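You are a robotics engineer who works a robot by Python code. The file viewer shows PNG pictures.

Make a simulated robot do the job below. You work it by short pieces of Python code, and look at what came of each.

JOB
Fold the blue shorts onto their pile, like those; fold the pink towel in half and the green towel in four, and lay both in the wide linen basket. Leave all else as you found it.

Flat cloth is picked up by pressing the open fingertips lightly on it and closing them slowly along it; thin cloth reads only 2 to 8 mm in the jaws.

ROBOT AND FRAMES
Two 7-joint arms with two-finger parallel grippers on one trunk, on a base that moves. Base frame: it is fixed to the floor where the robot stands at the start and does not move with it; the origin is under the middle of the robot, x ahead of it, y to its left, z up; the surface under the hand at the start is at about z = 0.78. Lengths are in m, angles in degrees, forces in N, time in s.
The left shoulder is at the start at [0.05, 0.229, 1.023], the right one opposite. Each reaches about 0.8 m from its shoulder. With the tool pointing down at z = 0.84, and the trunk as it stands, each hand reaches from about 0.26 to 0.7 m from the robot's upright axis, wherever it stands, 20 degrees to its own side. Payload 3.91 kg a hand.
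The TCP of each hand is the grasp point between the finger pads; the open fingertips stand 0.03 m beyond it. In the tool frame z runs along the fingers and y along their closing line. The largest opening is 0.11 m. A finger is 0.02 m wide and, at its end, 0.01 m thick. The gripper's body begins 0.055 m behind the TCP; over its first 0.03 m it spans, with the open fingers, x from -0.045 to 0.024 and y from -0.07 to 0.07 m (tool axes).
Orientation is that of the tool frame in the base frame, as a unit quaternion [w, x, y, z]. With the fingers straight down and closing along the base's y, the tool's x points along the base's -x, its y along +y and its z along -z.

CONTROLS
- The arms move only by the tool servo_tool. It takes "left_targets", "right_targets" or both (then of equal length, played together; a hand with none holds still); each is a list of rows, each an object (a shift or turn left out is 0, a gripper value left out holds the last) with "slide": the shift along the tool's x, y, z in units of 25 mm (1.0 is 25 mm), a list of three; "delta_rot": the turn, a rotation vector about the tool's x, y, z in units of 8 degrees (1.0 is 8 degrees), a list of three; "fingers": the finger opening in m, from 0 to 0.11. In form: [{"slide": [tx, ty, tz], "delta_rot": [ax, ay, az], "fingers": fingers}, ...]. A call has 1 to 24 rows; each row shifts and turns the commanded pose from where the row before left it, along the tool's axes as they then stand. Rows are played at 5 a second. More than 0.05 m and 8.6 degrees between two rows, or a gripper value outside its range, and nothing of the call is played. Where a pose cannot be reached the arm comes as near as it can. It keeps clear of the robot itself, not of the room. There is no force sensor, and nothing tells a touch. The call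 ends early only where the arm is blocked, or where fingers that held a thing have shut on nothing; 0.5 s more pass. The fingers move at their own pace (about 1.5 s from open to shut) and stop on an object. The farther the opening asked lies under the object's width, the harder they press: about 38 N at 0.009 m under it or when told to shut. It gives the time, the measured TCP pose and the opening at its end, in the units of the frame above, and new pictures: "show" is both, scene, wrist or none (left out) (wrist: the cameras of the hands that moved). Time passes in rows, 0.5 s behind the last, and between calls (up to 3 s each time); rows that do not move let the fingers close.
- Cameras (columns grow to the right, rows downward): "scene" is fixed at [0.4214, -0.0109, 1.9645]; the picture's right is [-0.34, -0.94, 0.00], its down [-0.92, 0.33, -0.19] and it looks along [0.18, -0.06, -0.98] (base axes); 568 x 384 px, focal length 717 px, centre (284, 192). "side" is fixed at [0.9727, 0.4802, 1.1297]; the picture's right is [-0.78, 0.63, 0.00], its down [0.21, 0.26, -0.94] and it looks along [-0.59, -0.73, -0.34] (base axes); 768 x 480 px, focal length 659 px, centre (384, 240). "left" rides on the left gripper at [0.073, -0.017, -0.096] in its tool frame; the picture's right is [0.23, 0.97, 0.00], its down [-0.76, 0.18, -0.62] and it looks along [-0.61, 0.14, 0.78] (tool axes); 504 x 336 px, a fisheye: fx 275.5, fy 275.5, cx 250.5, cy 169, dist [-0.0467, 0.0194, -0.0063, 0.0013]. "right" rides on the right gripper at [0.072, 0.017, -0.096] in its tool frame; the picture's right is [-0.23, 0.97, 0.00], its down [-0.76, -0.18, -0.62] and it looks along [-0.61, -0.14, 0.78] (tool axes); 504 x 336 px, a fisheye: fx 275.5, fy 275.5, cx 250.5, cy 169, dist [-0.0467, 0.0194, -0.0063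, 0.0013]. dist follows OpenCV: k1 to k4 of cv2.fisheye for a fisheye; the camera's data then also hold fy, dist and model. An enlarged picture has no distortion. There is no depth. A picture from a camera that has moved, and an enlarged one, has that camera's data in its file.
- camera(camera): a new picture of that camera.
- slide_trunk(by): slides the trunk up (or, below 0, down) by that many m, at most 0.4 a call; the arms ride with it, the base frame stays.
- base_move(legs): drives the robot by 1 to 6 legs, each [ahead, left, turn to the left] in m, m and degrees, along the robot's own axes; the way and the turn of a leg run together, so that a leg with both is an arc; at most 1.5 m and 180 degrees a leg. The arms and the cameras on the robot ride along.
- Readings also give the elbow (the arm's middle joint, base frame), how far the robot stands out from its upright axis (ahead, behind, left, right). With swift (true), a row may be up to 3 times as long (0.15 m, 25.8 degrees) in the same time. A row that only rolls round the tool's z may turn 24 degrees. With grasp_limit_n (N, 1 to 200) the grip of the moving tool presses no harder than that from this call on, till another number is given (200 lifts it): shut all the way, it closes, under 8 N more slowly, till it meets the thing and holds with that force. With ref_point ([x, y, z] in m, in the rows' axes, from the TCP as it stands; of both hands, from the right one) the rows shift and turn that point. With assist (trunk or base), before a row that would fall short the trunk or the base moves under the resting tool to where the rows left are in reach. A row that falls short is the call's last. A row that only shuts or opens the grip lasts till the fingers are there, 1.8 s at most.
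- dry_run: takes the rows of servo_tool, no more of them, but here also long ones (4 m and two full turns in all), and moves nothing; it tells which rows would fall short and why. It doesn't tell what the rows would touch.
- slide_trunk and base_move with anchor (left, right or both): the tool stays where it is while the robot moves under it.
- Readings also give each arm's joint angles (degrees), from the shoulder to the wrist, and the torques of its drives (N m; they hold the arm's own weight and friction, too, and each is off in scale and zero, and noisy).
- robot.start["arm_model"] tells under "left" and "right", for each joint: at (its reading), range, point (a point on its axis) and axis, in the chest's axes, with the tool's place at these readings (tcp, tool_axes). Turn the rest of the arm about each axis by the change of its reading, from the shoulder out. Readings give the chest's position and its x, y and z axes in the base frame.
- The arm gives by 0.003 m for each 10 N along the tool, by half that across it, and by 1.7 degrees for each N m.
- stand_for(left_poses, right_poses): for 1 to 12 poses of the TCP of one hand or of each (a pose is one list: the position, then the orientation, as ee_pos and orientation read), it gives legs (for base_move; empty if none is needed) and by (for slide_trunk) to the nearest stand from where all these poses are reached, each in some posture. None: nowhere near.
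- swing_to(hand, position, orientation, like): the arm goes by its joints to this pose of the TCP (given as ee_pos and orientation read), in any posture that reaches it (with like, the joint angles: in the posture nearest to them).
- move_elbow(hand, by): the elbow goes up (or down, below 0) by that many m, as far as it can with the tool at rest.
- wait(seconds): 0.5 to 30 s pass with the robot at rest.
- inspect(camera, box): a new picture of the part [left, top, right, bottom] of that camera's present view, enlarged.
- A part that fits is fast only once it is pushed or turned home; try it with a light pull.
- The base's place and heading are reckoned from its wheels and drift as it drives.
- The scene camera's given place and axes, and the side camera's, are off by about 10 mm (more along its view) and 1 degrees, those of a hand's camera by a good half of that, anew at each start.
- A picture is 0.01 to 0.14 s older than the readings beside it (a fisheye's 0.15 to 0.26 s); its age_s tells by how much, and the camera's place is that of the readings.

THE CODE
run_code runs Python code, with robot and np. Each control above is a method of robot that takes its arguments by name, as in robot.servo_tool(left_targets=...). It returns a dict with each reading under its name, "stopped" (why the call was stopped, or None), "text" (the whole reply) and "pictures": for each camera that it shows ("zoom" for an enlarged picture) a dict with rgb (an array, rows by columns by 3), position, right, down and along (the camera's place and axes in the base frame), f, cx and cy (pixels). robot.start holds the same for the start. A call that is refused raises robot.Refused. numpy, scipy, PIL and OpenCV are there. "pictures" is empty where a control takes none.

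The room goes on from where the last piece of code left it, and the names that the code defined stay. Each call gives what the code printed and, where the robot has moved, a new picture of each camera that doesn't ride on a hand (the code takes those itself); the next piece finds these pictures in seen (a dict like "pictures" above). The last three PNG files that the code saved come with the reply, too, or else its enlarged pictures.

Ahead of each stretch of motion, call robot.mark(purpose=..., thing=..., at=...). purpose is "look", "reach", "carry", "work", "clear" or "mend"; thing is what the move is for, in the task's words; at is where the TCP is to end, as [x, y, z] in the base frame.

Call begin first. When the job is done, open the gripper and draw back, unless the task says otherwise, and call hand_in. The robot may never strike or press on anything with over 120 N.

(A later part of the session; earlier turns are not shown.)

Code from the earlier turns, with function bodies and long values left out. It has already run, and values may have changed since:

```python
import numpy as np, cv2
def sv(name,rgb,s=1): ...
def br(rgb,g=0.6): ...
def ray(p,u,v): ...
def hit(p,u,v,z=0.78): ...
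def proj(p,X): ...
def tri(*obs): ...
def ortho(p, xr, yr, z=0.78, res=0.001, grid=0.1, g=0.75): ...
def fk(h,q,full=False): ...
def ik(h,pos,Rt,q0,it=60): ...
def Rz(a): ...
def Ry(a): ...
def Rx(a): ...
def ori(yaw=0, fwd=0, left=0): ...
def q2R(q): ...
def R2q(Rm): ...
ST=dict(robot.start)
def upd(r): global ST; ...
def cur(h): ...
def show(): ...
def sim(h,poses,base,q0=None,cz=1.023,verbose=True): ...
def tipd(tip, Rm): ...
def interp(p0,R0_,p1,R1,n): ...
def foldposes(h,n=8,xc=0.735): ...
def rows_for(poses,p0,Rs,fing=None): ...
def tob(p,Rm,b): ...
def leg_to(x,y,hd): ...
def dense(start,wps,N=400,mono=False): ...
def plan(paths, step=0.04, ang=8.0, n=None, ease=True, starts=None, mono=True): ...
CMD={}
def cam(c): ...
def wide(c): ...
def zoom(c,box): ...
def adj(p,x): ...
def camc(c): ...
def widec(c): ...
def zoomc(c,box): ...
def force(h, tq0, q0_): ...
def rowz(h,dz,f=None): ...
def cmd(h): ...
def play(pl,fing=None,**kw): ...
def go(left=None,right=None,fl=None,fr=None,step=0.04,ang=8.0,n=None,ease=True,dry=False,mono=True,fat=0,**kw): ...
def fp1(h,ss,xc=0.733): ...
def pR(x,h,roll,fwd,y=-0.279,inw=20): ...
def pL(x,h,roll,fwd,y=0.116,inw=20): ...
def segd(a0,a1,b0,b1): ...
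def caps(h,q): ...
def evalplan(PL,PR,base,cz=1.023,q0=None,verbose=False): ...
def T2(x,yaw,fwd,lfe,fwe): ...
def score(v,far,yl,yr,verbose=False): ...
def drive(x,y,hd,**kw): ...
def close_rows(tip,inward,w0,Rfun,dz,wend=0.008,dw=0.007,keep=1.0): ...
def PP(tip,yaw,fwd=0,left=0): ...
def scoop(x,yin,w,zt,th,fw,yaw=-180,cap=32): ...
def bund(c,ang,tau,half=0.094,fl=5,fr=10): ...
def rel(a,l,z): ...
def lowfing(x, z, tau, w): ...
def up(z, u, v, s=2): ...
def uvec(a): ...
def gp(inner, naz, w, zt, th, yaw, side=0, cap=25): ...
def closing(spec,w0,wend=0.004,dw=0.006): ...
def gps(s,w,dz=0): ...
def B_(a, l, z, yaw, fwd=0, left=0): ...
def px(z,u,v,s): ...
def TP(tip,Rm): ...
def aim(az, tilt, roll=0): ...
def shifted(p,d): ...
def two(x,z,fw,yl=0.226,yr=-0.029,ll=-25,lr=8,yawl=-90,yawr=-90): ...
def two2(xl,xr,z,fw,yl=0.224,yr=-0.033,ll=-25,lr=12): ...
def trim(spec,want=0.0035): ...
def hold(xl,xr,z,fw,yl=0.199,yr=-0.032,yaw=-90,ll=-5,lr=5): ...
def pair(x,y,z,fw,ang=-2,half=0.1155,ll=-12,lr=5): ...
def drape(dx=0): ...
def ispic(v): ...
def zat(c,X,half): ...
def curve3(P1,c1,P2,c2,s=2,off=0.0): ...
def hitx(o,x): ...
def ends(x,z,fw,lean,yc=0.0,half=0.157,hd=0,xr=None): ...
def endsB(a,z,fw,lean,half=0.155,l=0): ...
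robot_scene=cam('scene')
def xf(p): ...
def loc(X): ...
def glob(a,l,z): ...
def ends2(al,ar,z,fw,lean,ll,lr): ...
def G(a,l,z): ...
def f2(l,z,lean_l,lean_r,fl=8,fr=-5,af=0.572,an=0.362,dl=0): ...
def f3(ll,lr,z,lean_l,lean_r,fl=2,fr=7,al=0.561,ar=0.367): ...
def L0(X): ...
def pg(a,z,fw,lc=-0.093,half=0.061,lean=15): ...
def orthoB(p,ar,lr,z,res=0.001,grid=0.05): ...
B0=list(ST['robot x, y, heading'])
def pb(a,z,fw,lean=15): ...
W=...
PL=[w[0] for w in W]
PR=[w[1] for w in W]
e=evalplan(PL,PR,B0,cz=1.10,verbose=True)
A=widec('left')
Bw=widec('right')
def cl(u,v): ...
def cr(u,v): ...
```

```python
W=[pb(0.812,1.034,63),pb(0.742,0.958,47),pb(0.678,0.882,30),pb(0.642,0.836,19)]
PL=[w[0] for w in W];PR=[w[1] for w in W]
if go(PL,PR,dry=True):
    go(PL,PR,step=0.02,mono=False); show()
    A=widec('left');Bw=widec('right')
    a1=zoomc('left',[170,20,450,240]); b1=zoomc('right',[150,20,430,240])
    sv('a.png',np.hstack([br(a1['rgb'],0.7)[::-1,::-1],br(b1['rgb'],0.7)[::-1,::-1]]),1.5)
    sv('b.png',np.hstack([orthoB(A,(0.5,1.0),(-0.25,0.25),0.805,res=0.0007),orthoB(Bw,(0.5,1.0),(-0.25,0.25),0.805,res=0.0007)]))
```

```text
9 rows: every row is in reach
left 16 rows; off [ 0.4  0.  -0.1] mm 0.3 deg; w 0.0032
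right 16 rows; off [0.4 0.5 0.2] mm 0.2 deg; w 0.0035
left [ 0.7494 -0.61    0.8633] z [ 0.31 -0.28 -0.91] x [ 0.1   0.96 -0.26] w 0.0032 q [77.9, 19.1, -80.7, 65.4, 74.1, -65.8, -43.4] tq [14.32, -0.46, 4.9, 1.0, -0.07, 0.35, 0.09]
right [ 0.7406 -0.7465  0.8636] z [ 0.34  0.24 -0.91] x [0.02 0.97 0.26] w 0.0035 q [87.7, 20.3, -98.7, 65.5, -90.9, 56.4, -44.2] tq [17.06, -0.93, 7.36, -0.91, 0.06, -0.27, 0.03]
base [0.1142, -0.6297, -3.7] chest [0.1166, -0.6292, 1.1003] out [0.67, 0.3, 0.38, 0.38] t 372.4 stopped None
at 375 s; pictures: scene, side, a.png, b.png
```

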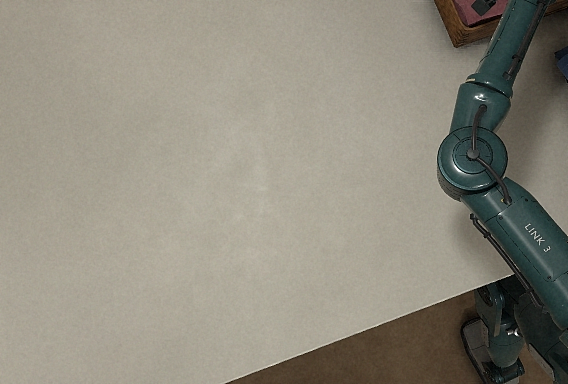

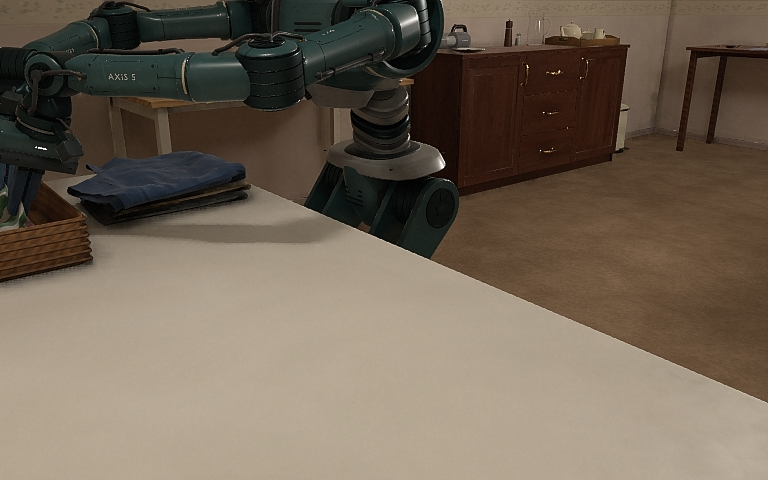

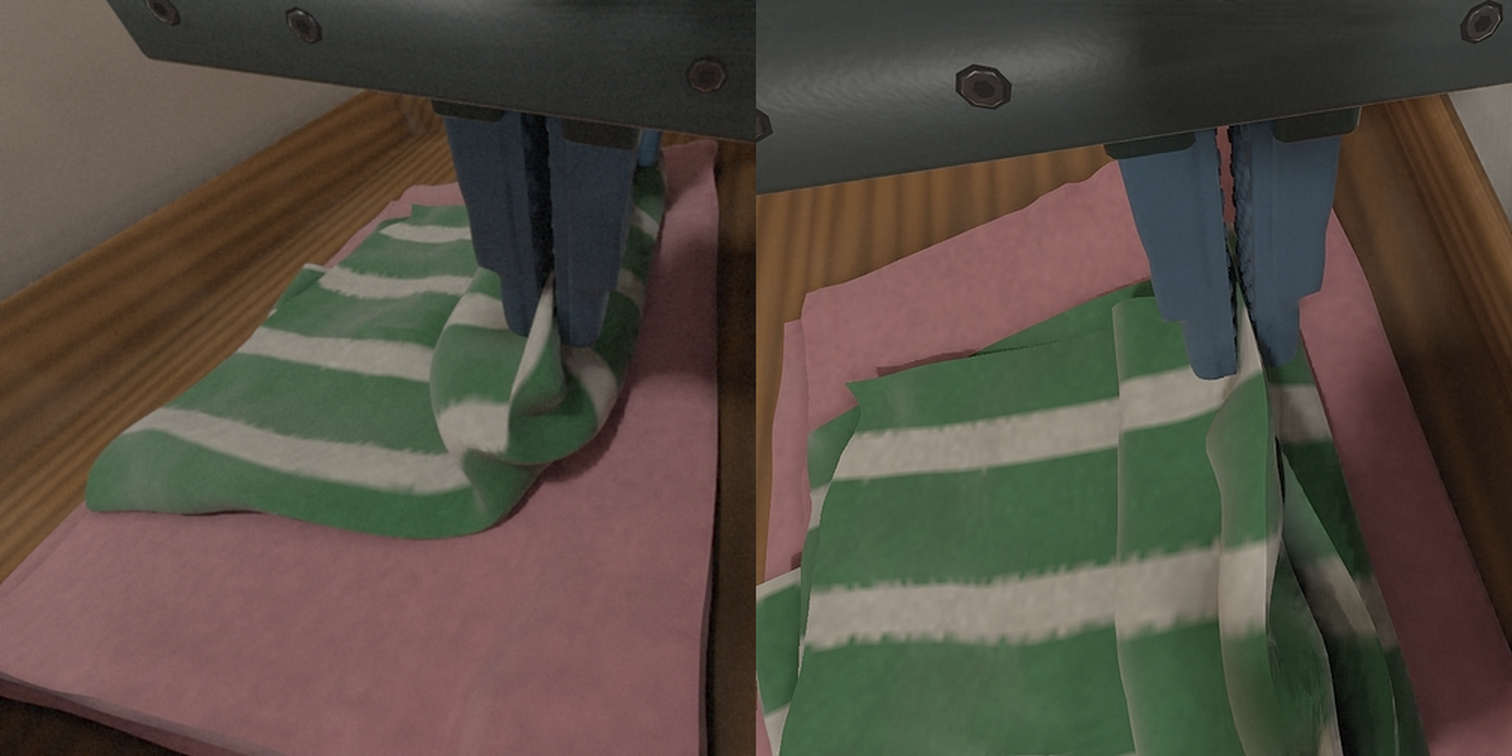

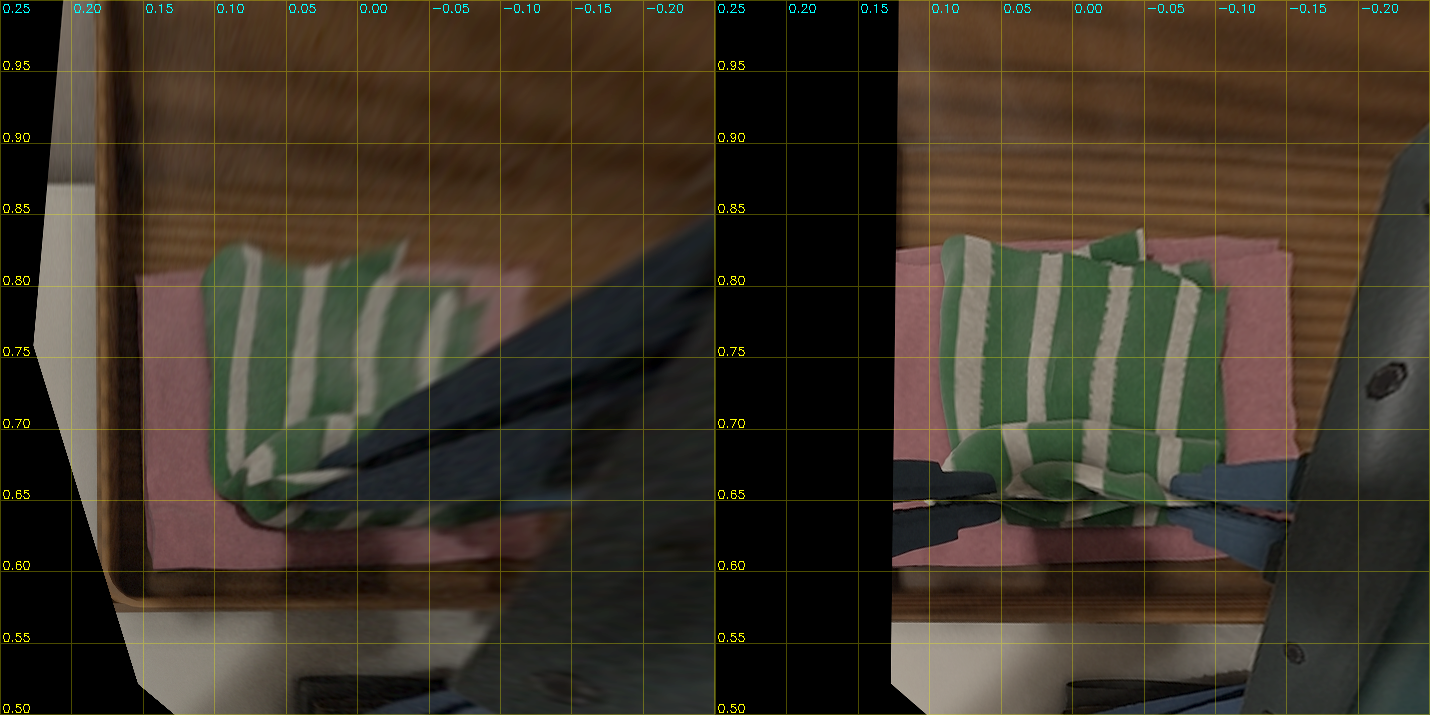

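```python
E1=zat('right',G(0.81,-0.06,0.805),45); E2=zat('right',G(0.64,-0.04,0.815),75); E3=zat('left',G(0.80,0.02,0.805),45)
sv('a.png',br(E1['rgb'],0.62)[::-1,::-1],2); sv('b.png',br(E2['rgb'],0.55)[::-1,::-1],2); sv('c.png',br(E3['rgb'],0.6)[::-1,::-1],2)
```

```text
at 376 s; pictures: a.png, b.png, c.png
```

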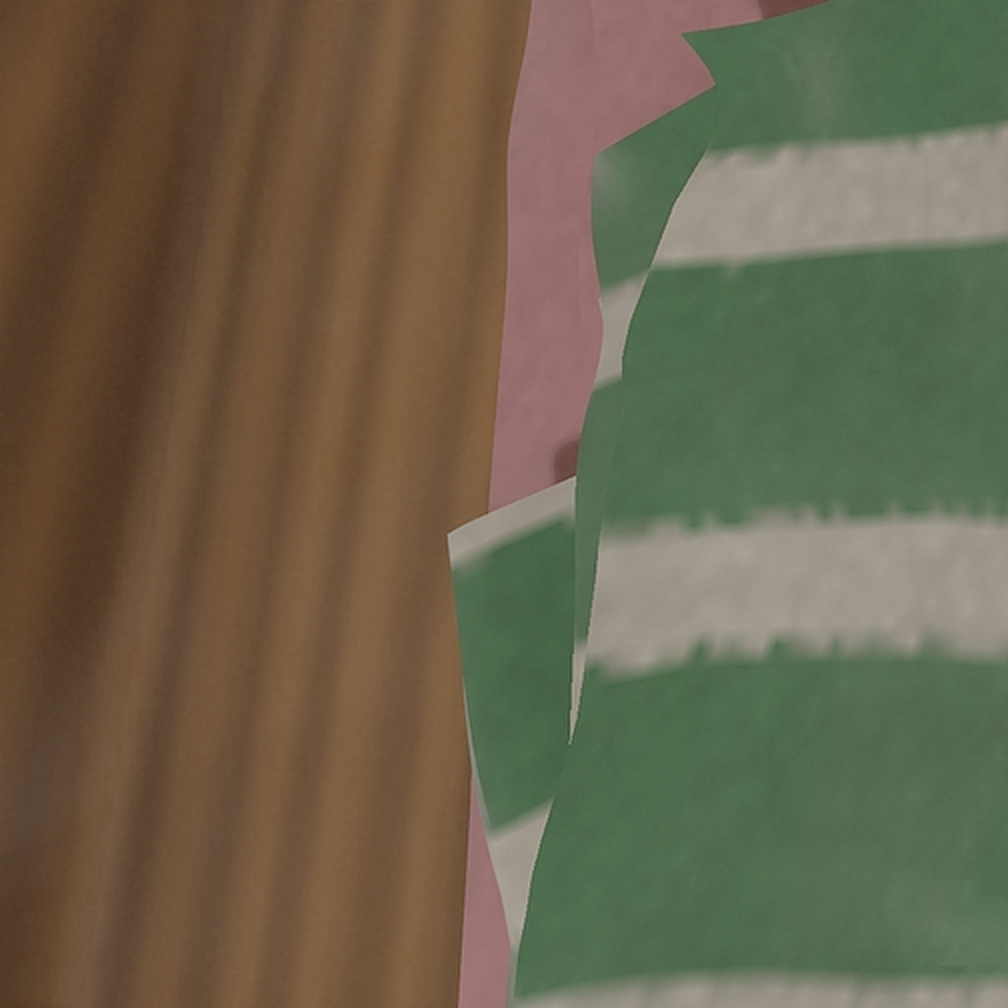

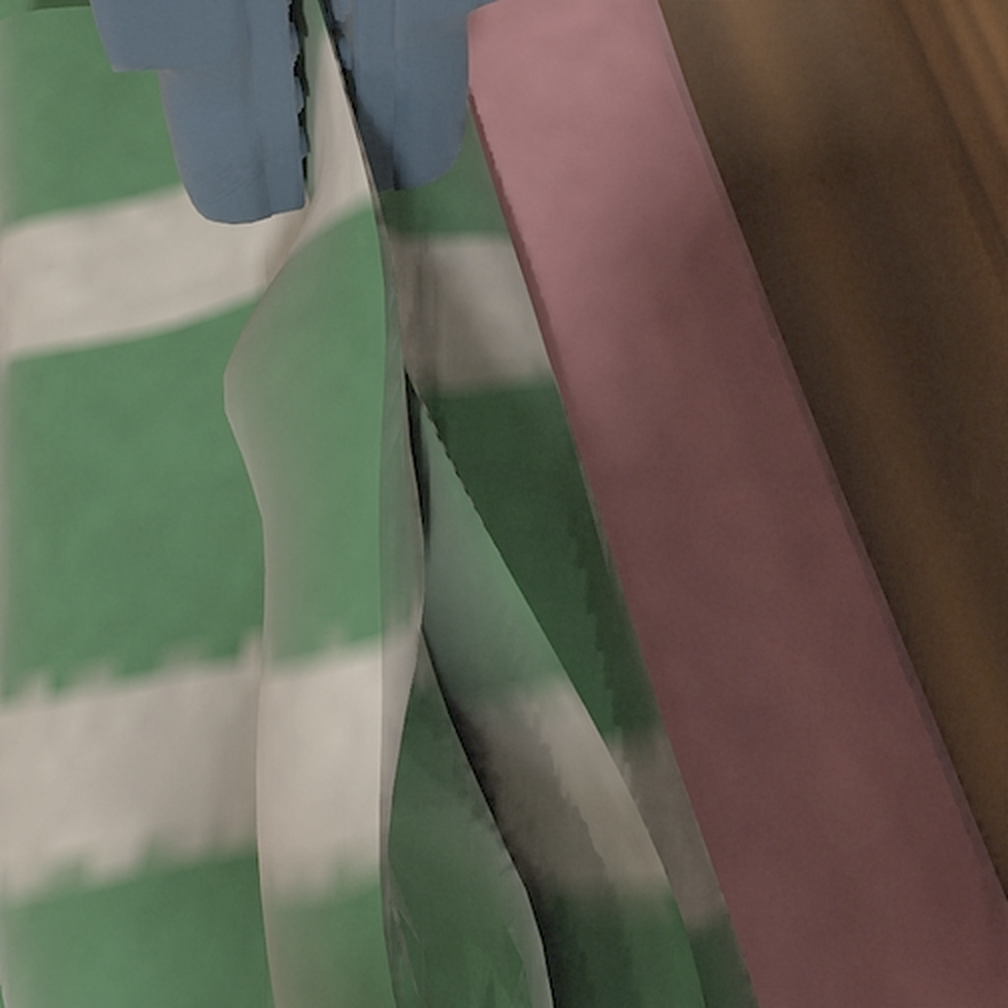

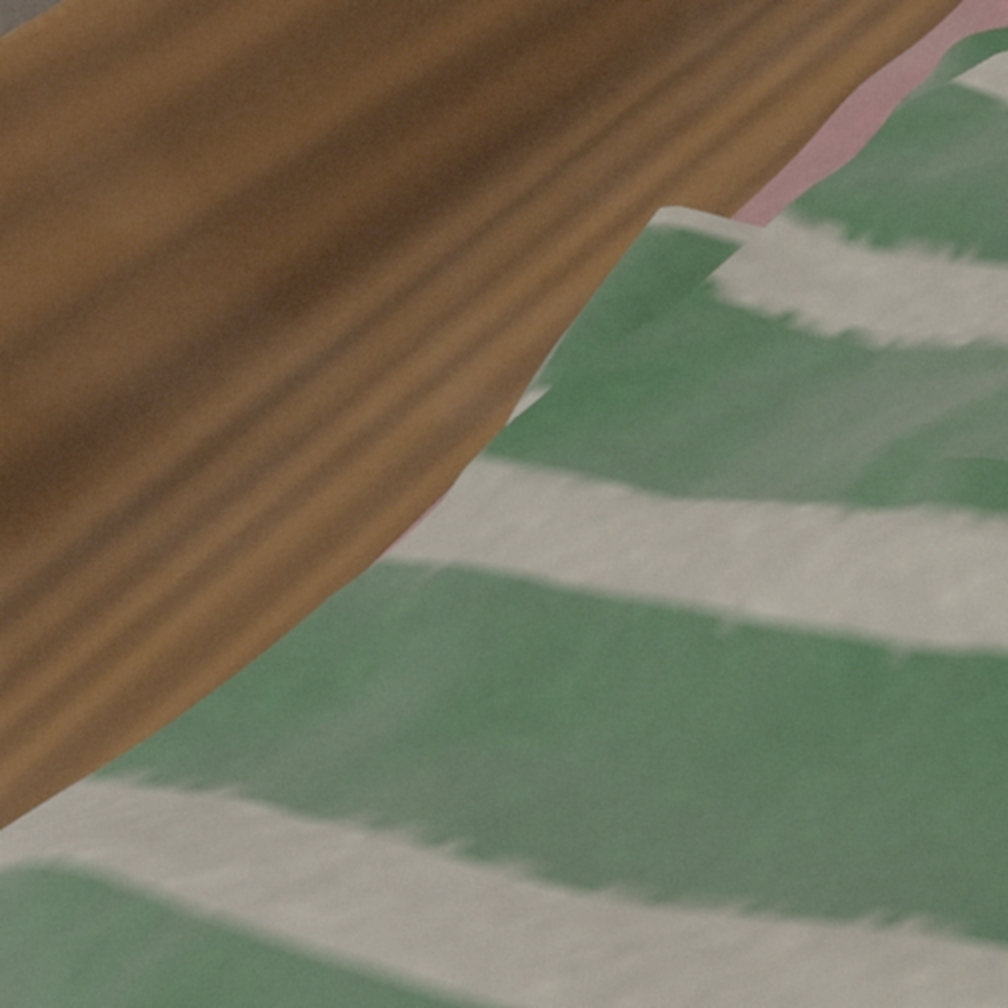

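```python
W=[pb(0.69,0.89,30),pb(0.75,0.97,47),pb(0.765,1.07,54),pb(0.70,1.125,47),pb(0.61,1.12,38)]
PL=[w[0] for w in W];PR=[w[1] for w in W]
if go(PL,PR,dry=True):
    robot.mark(purpose='mend',thing='green towel',at=G(0.31,0.40,0.83).round(3).tolist())
    go(PL,PR,step=0.028,mono=False)
    A=widec('left');Bw=widec('right')
    sv('a.png',np.hstack([br(A['rgb'],0.7)[::-1,::-1],br(Bw['rgb'],0.7)[::-1,::-1]]),1.5)
    if min(ST['left_width'],ST['right_width'])>0.002:
        r=upd(robot.base_move(legs=[[-0.07,0.40,0.0]])); CMD.clear(); print(r['stopped'])
    show()
    D1=zoom('side',[50,0,400,300]); sv('b.png',br(D1['rgb'],0.7),1.5)
```

```text
13 rows: every row is in reach
left 18 rows; off [ 0.2  0.9 -0.2] mm 0.2 deg; w 0.0032
right 18 rows; off [0.  0.9 0. ] mm 0.3 deg; w 0.0035
None
left [ 0.6647 -0.1806  1.1425] z [ 0.6  -0.27 -0.76] x [ 0.14  0.96 -0.24] w 0.0032 q [102.5, 25.4, -73.5, 84.9, 73.6, -80.8, -29.7] tq [13.07, -0.17, 5.16, -0.82, -0.41, 0.39, 0.07]
right [ 0.6562 -0.3163  1.1428] z [ 0.63  0.2  -0.75] x [-0.02  0.97  0.24] w 0.0035 q [116.3, 28.5, -93.7, 85.6, -92.7, 67.5, -29.0] tq [15.14, -0.54, 7.94, -2.73, -0.33, -0.56, 0.03]
base [0.0747, -0.2032, -3.9] chest [0.0732, -0.2044, 1.1002] out [0.62, 0.3, 0.41, 0.42] t 386.6 stopped None
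at 387 s; pictures: scene, side, a.png, b.png
```

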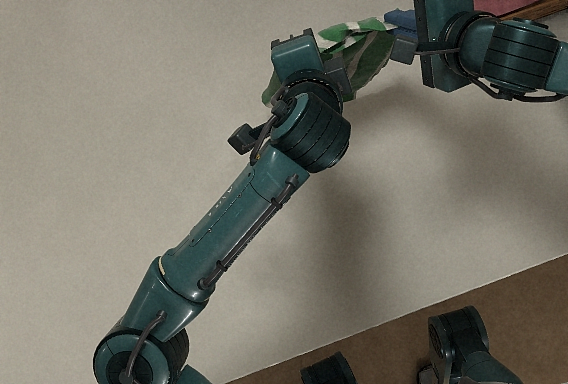

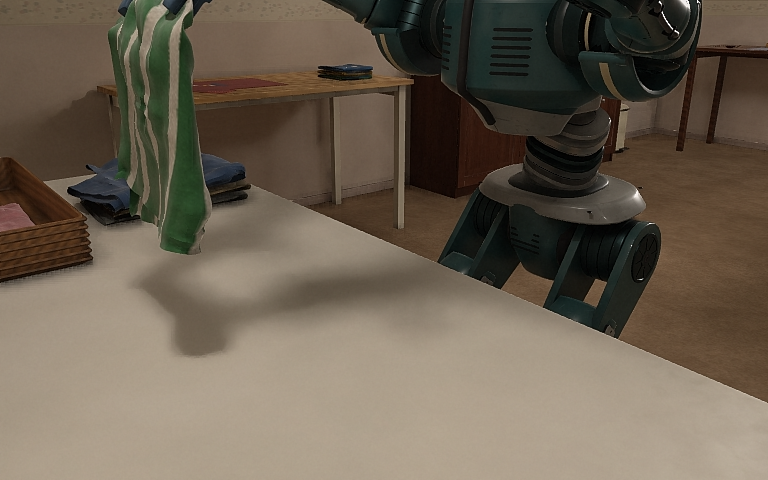

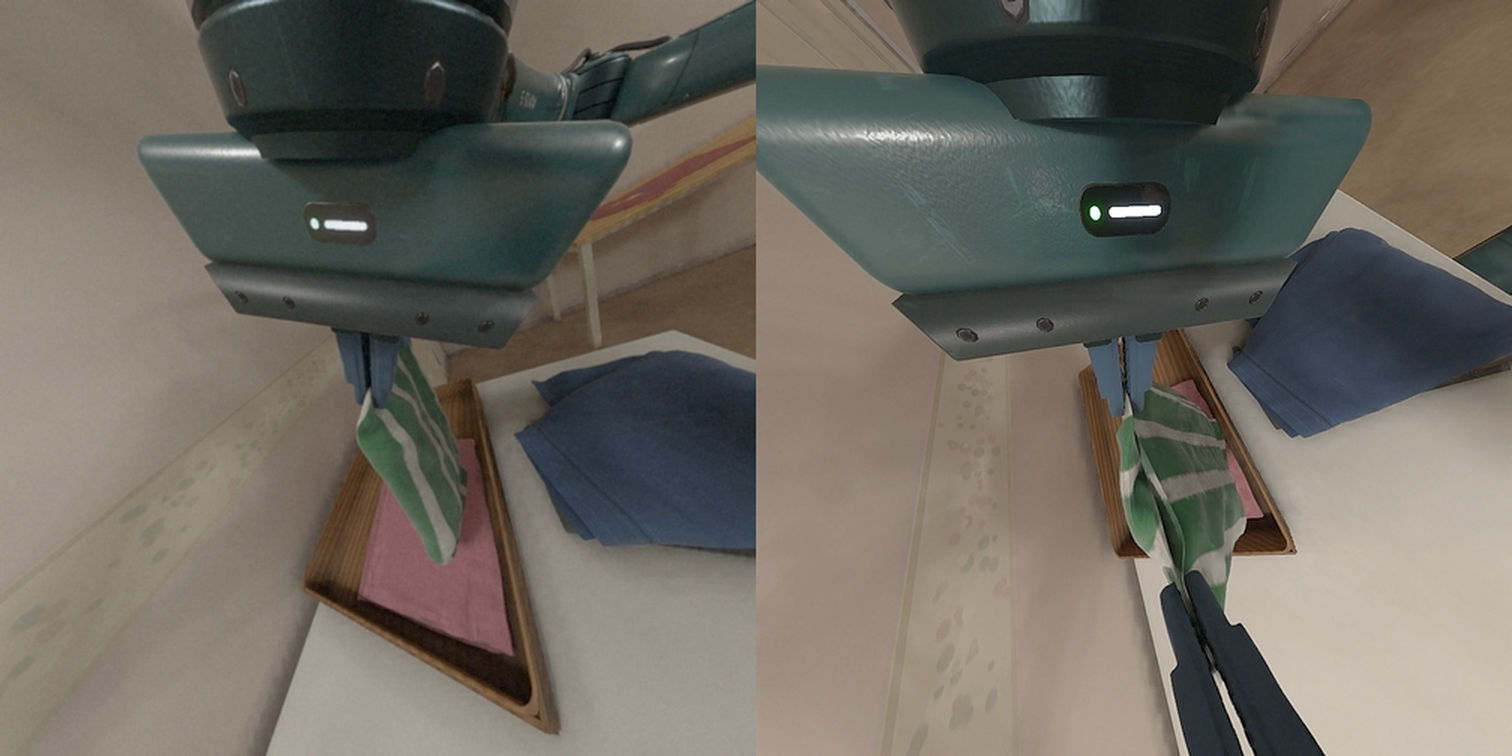

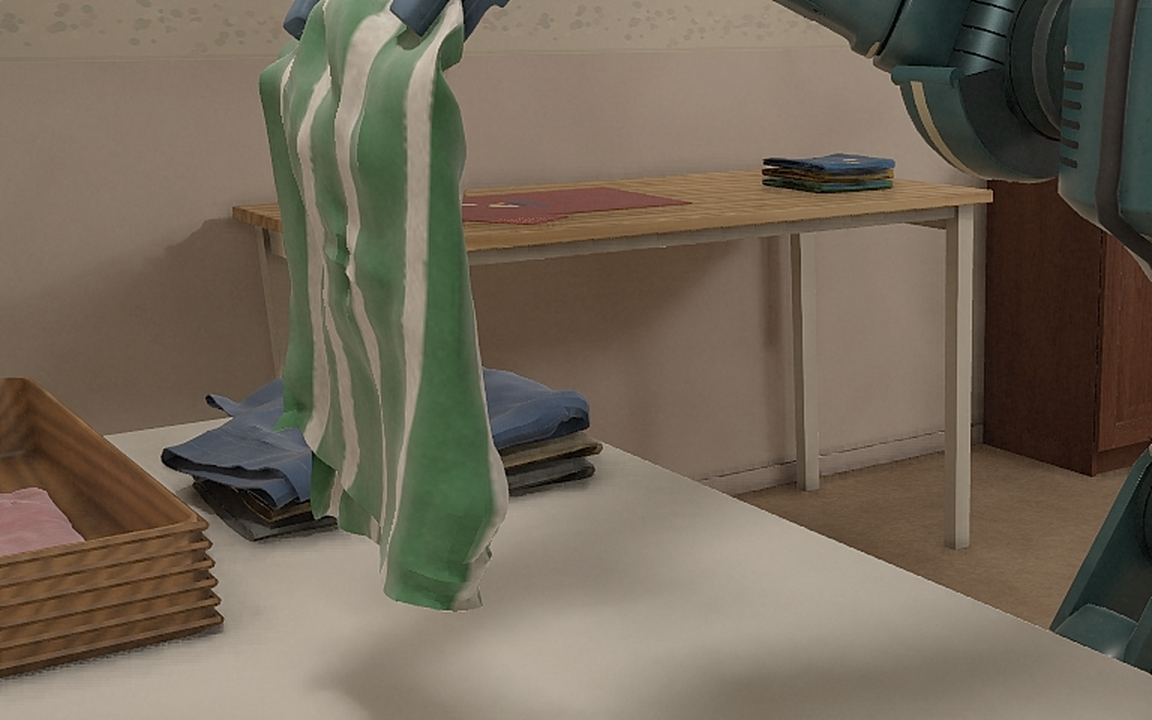

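```python
B0=list(ST['robot x, y, heading']); hd=B0[2]
print('table edge',L0(hit(xf(robot_scene),400,319)))
W=[pb(0.632,1.055,36),pb(0.605,1.02,33),pb(0.50,0.932,25),pb(0.412,0.848,18),pb(0.368,0.802,15)]
PL=[w[0] for w in W];PR=[w[1] for w in W]
print(evalplan(PL,PR,B0,cz=1.10))
if go(PL,PR,dry=True):
    go(PL,PR,step=0.024,mono=False); show()
    S3=zoom('scene',[240,50,520,330]); sv('a.png',br(S3['rgb'],0.8),2.0)
    D1=zoom('side',[100,170,420,380]); sv('b.png',br(D1['rgb'],0.7),1.6)
    a1=zoomc('left',[170,20,450,240]); b1=zoomc('right',[150,20,430,240])
    sv('c.png',np.hstack([br(a1['rgb'],0.7)[::-1,::-1],br(b1['rgb'],0.7)[::-1,::-1]]),1.5)
```

```text
table edge [0.2459 0.0158 0.78  ]
(np.float64(0.0), np.float64(0.033), np.float64(0.137), 14)
13 rows: every row is in reach
left 20 rows; off [-0.4  0.1  0. ] mm 0.2 deg; w 0.0032
right 20 rows; off [0.1 1.  0.2] mm 0.2 deg; w 0.0035
left [ 0.4379 -0.1671  0.83  ] z [ 0.24 -0.27 -0.93] x [ 0.1   0.96 -0.25] w 0.0032 q [70.9, 39.1, -90.5, 128.0, 55.4, -74.3, 1.3] tq [9.33, -0.15, 4.72, 1.67, -0.03, 0.02, 0.15]
right [ 0.4291 -0.3032  0.8302] z [ 0.28  0.24 -0.93] x [0.03 0.97 0.25] w 0.0035 q [90.5, 39.3, -111.1, 129.3, -121.3, 60.2, 9.0] tq [11.36, -0.94, 6.68, 0.6, -0.06, -0.13, 0.05]
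base [0.0747, -0.203, -3.9] chest [0.0731, -0.2039, 1.1003] out [0.4, 0.3, 0.46, 0.48] t 391.4 stopped None
at 392 s; pictures: scene, side, a.png, b.png, c.png
```

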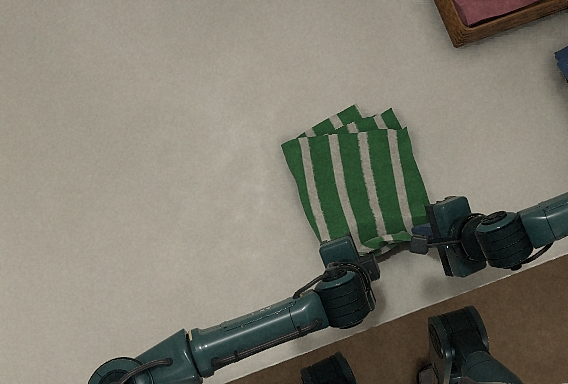

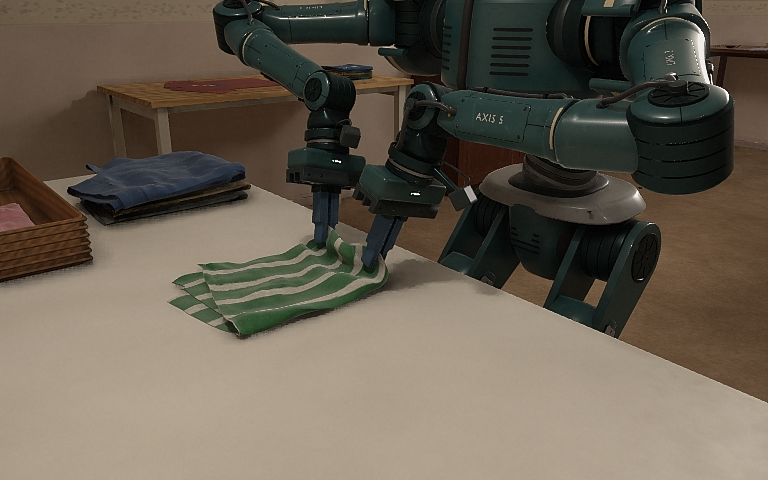

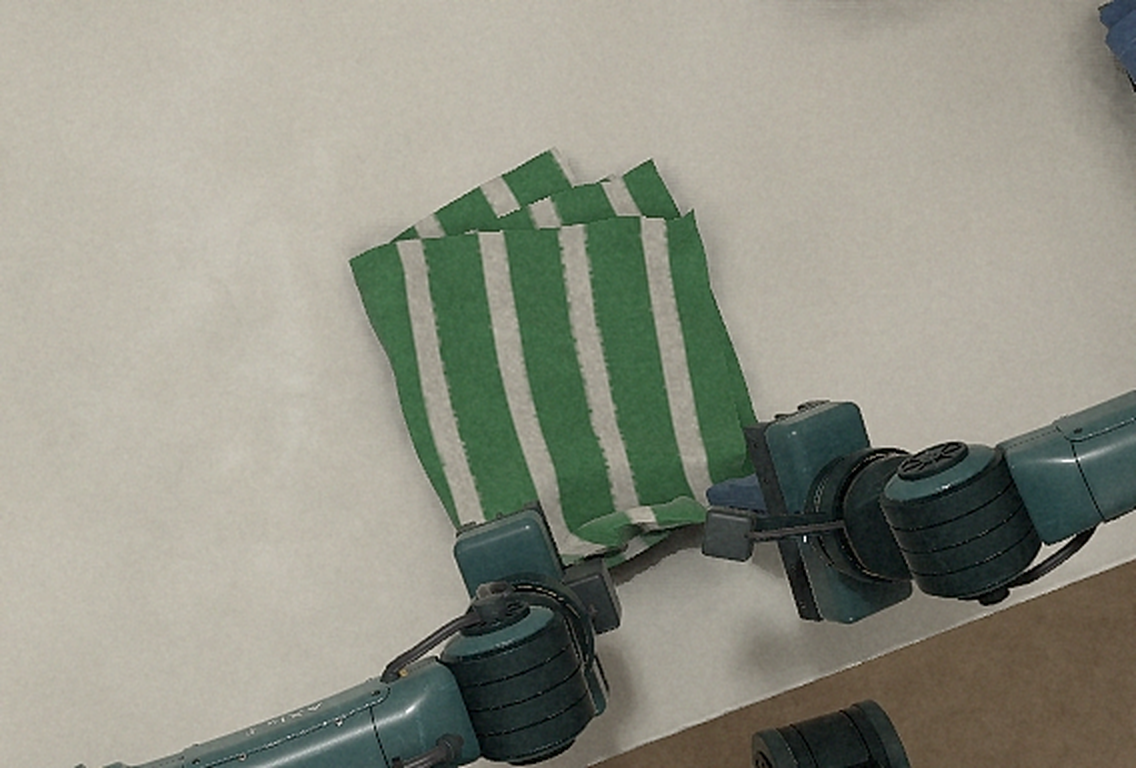

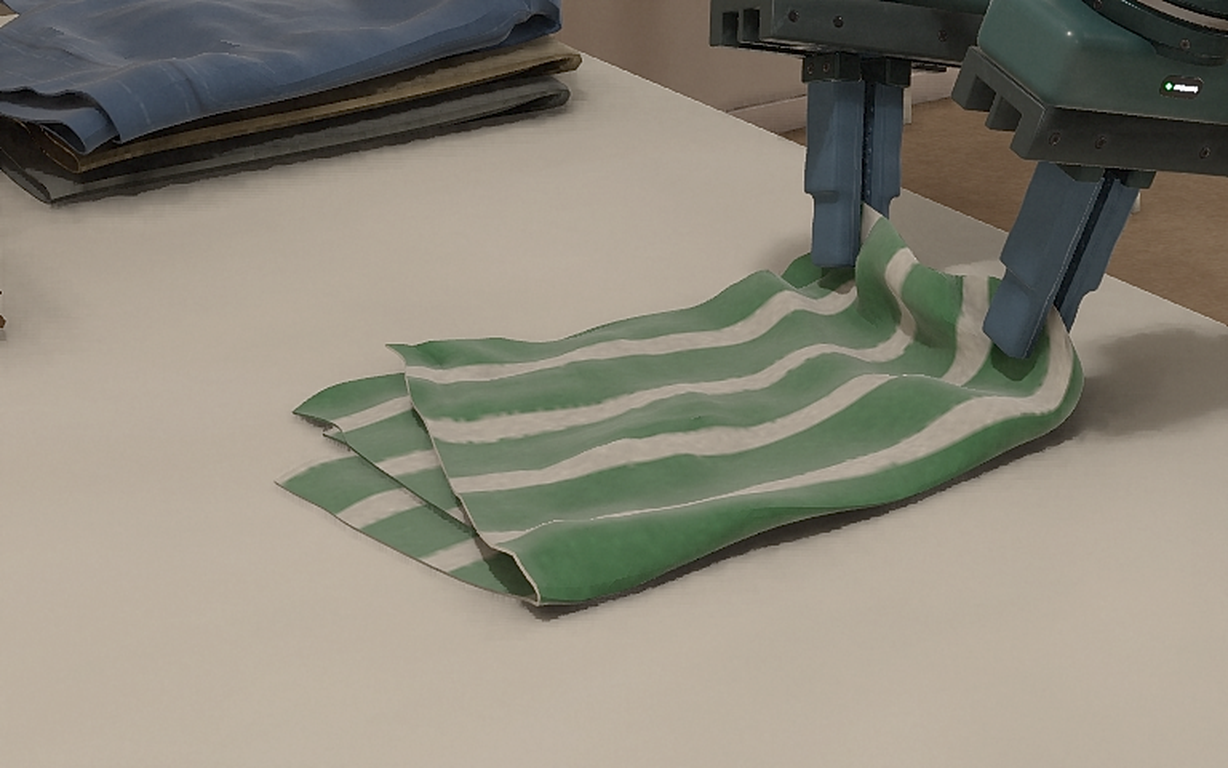

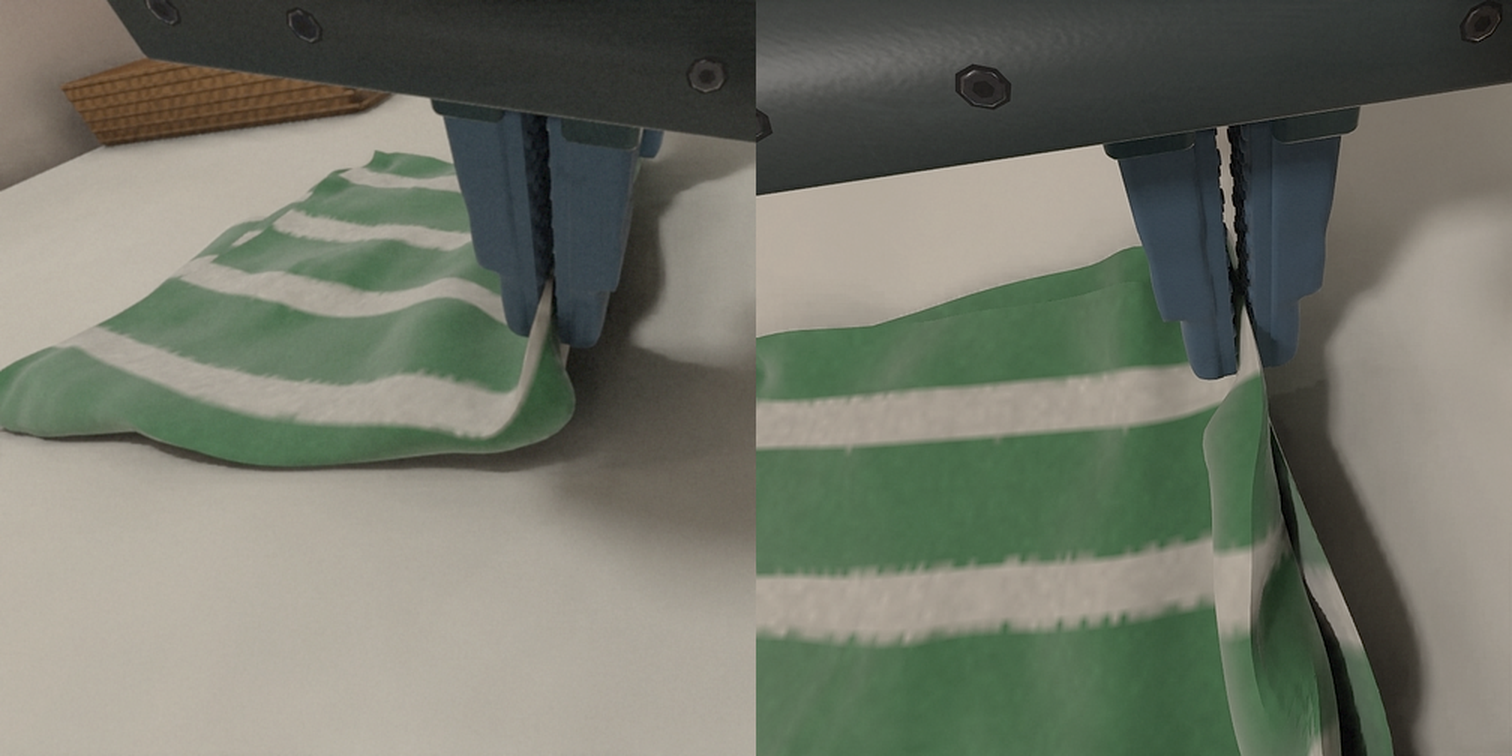

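```python
l0,r0=cmd('left'),cmd('right')
W2=[pb(0.343,0.803,15),pb(0.328,0.815,12),(TP(G(0.35,0.11,0.885),Rz(hd)@ori(-100,5,-15)),TP(G(0.35,-0.13,0.885),Rz(hd)@ori(-90,5,15)))]
if go([w[0] for w in W2],[w[1] for w in W2],dry=True):
    play({'left':[l0,l0,l0],'right':[r0,r0,r0]},{'left':[0.018,0.022,0.022],'right':[0.018,0.022,0.022]})
    go([w[0] for w in W2],[w[1] for w in W2],step=0.02,mono=False); show()
    S3=zoom('scene',[260,80,480,290]); sv('a.png',br(S3['rgb'],0.8),2.2)
    D1=zoom('side',[130,200,420,360]); sv('b.png',br(D1['rgb'],0.7),1.6)
    a1=zoomc('left',[170,20,450,240]); b1=zoomc('right',[200,0,480,200])
    sv('c.png',np.hstack([br(a1['rgb'],0.7)[::-1,::-1],br(b1['rgb'],0.7)[::-1,::-1]]),1.5)
```

```text
6 rows: every row is in reach
left 3 rows; off [-0.5 -0.   0.2] mm 0.2 deg; w 0.0222
right 3 rows; off [ 0.2  1.1 -1. ] mm 0.2 deg; w 0.0215
left 9 rows; off [-0.3  0.3 -0.1] mm 0.3 deg; w 0.0222
right 9 rows; off [ 0.4  1.2 -0.5] mm 0.2 deg; w 0.0215
left [ 0.429  -0.109   0.9138] z [ 0.07 -0.27 -0.96] x [ 0.25  0.94 -0.24] w 0.0222 q [81.2, 51.3, -81.3, 131.2, 84.8, -79.0, -20.4] tq [9.09, 0.16, 4.77, -0.08, 0.03, 0.12, 0.03]
right [ 0.4123 -0.3631  0.9134] z [ 0.11  0.25 -0.96] x [0.06 0.96 0.26] w 0.0215 q [102.4, 54.4, -104.8, 131.9, -89.3, 65.9, -12.9] tq [11.0, -2.07, 6.75, -0.9, -0.03, -0.15, 0.03]
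base [0.0747, -0.203, -3.9] chest [0.0734, -0.2041, 1.1009] out [0.4, 0.3, 0.52, 0.53] t 394.9 stopped None
at 395 s; pictures: scene, side, a.png, b.png, c.png
```

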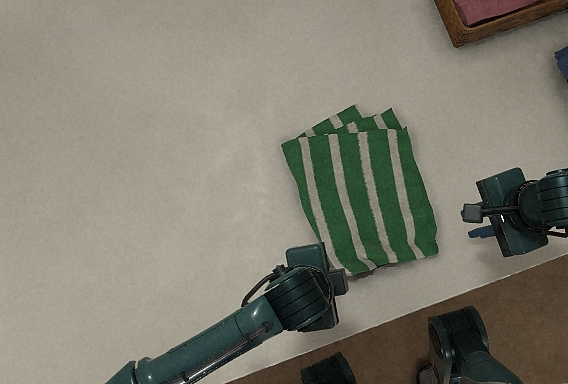

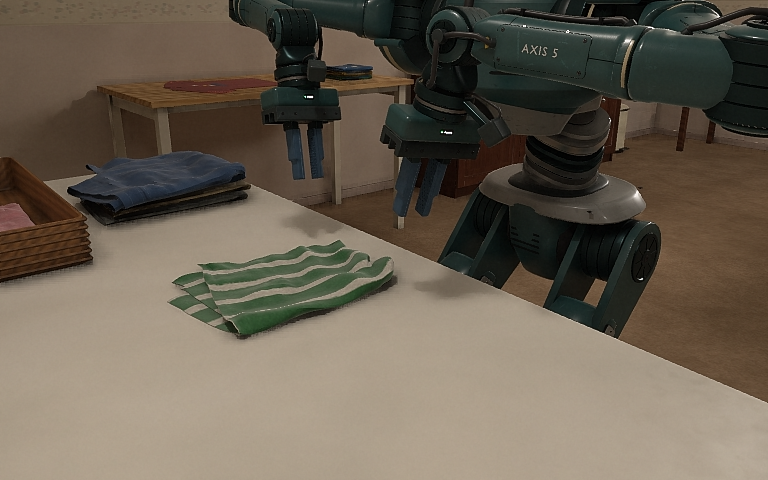

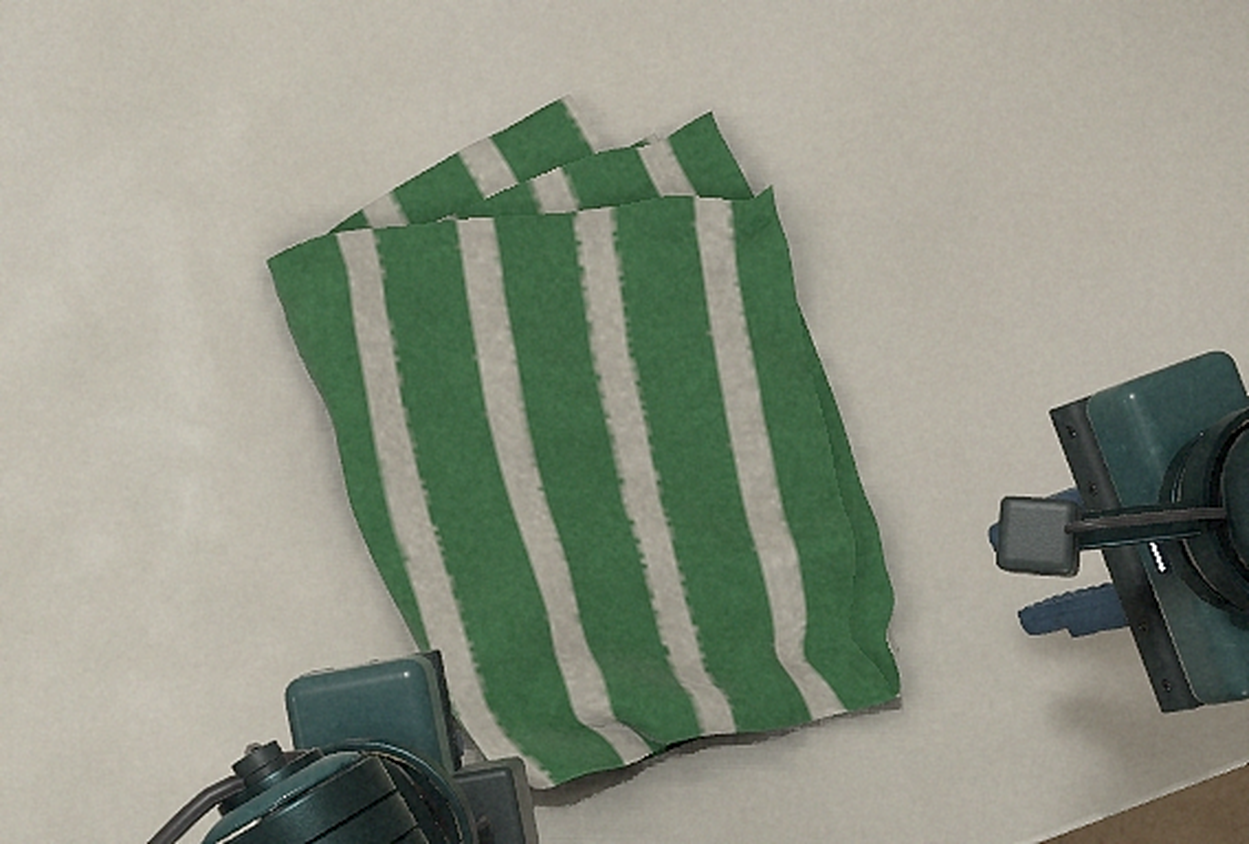

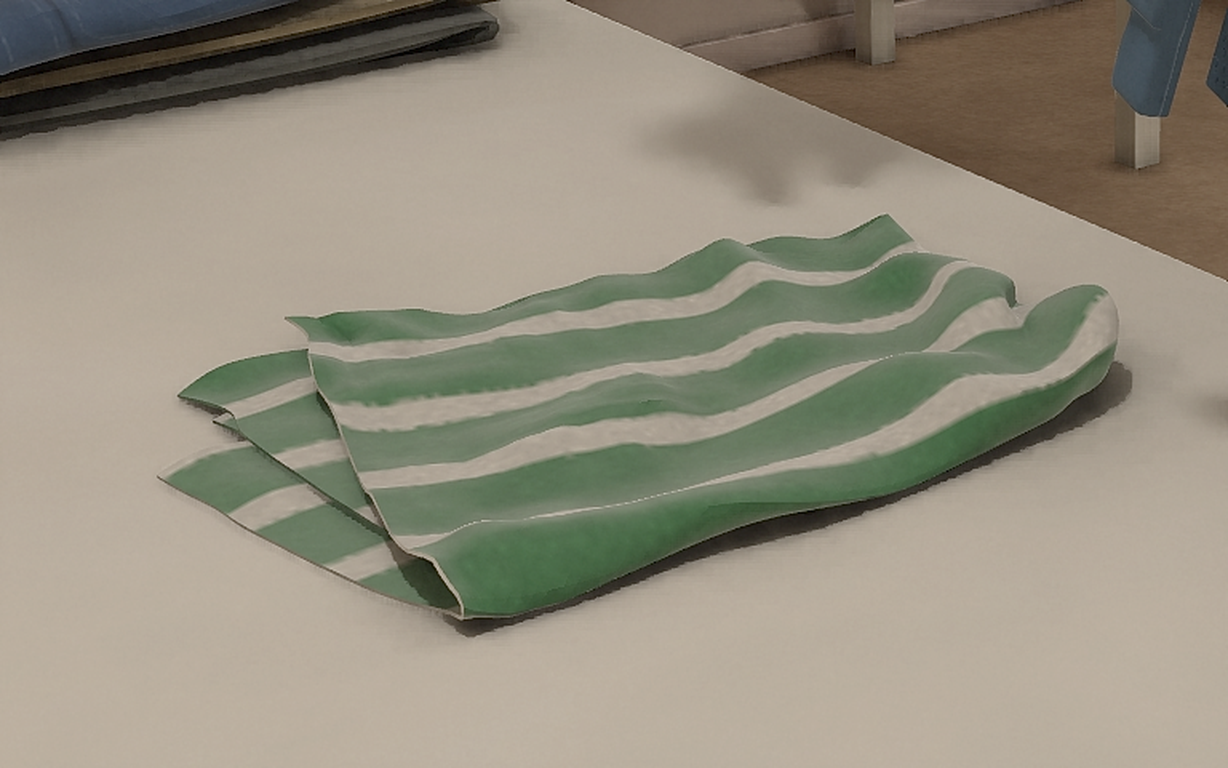

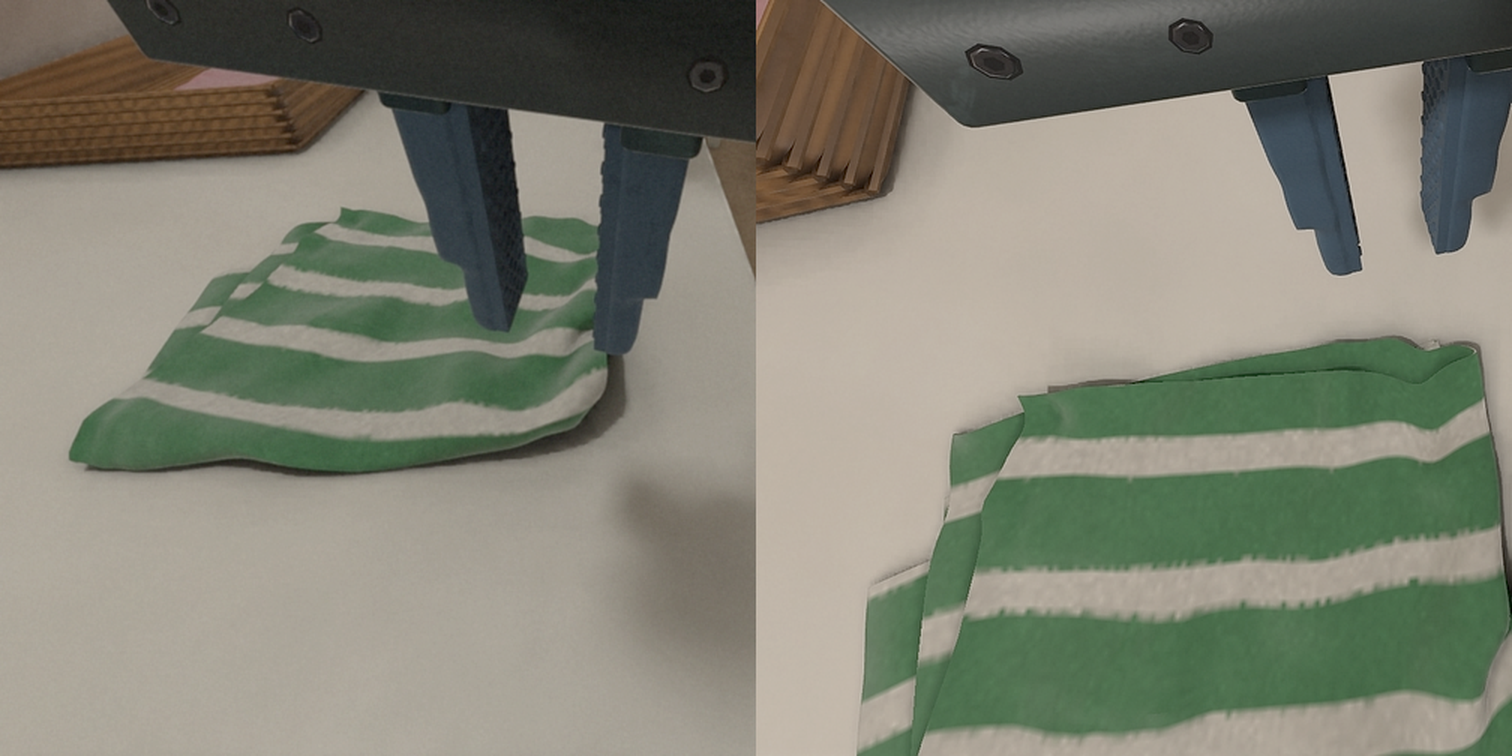

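```python
sc3=xf(S3); sd=xf(D1)
for nm,a_,b_,c_ in[('B2',(570,95),(157,477),(868-756,585)),('A1',(712,112),(177,396),(951-756,435)),('A2',(773,186),(285,318),(1018-756,396)),('N top',(898,694),(887,214),(1476-756,347))]:
    X,res=tri(px(sc3,*a_,2.2),px(sd,*b_,1.6)); print(nm,L0(X),res,'right cam at that z',L0(hit(*up(b1,*c_,1.5),z=X[2])),L0(hit(*up(b1,*c_,1.5),z=0.785)))
print('B1',L0(hit(*px(sc3,658,135,2.2),z=0.785)))
E1=zat('right',G(0.35,-0.085,0.80),40); E2=zat('right',G(0.56,-0.08,0.795),35)
sv('a.png',br(E1['rgb'],0.62)[::-1,::-1],2); sv('b.png',br(E2['rgb'],0.62)[::-1,::-1],2)
D2=zoom('side',[155,245,245,320]); sv('c.png',br(D2['rgb'],0.65),1.5)
```

```text
B2 [ 0.5985 -0.0468  0.7964] [0.009 0.009] right cam at that z [ 0.5926 -0.0627  0.7964] [ 0.6048 -0.0612  0.785 ]
A1 [ 0.57   -0.0999  0.7961] [0.0092 0.0092] right cam at that z [ 0.5681 -0.1115  0.7961] [ 0.5788 -0.1124  0.785 ]
A2 [ 0.5291 -0.1082  0.8083] [0.0086 0.0086] right cam at that z [ 0.5293 -0.1195  0.8083] [ 0.5488 -0.1224  0.785 ]
N top [ 0.3183 -0.0745  0.8028] [0.0069 0.0069] right cam at that z [ 0.327  -0.092   0.8028] [ 0.3252 -0.092   0.785 ]
B1 [ 0.5799 -0.0823  0.785 ]
at 395 s; pictures: a.png, b.png, c.png
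```

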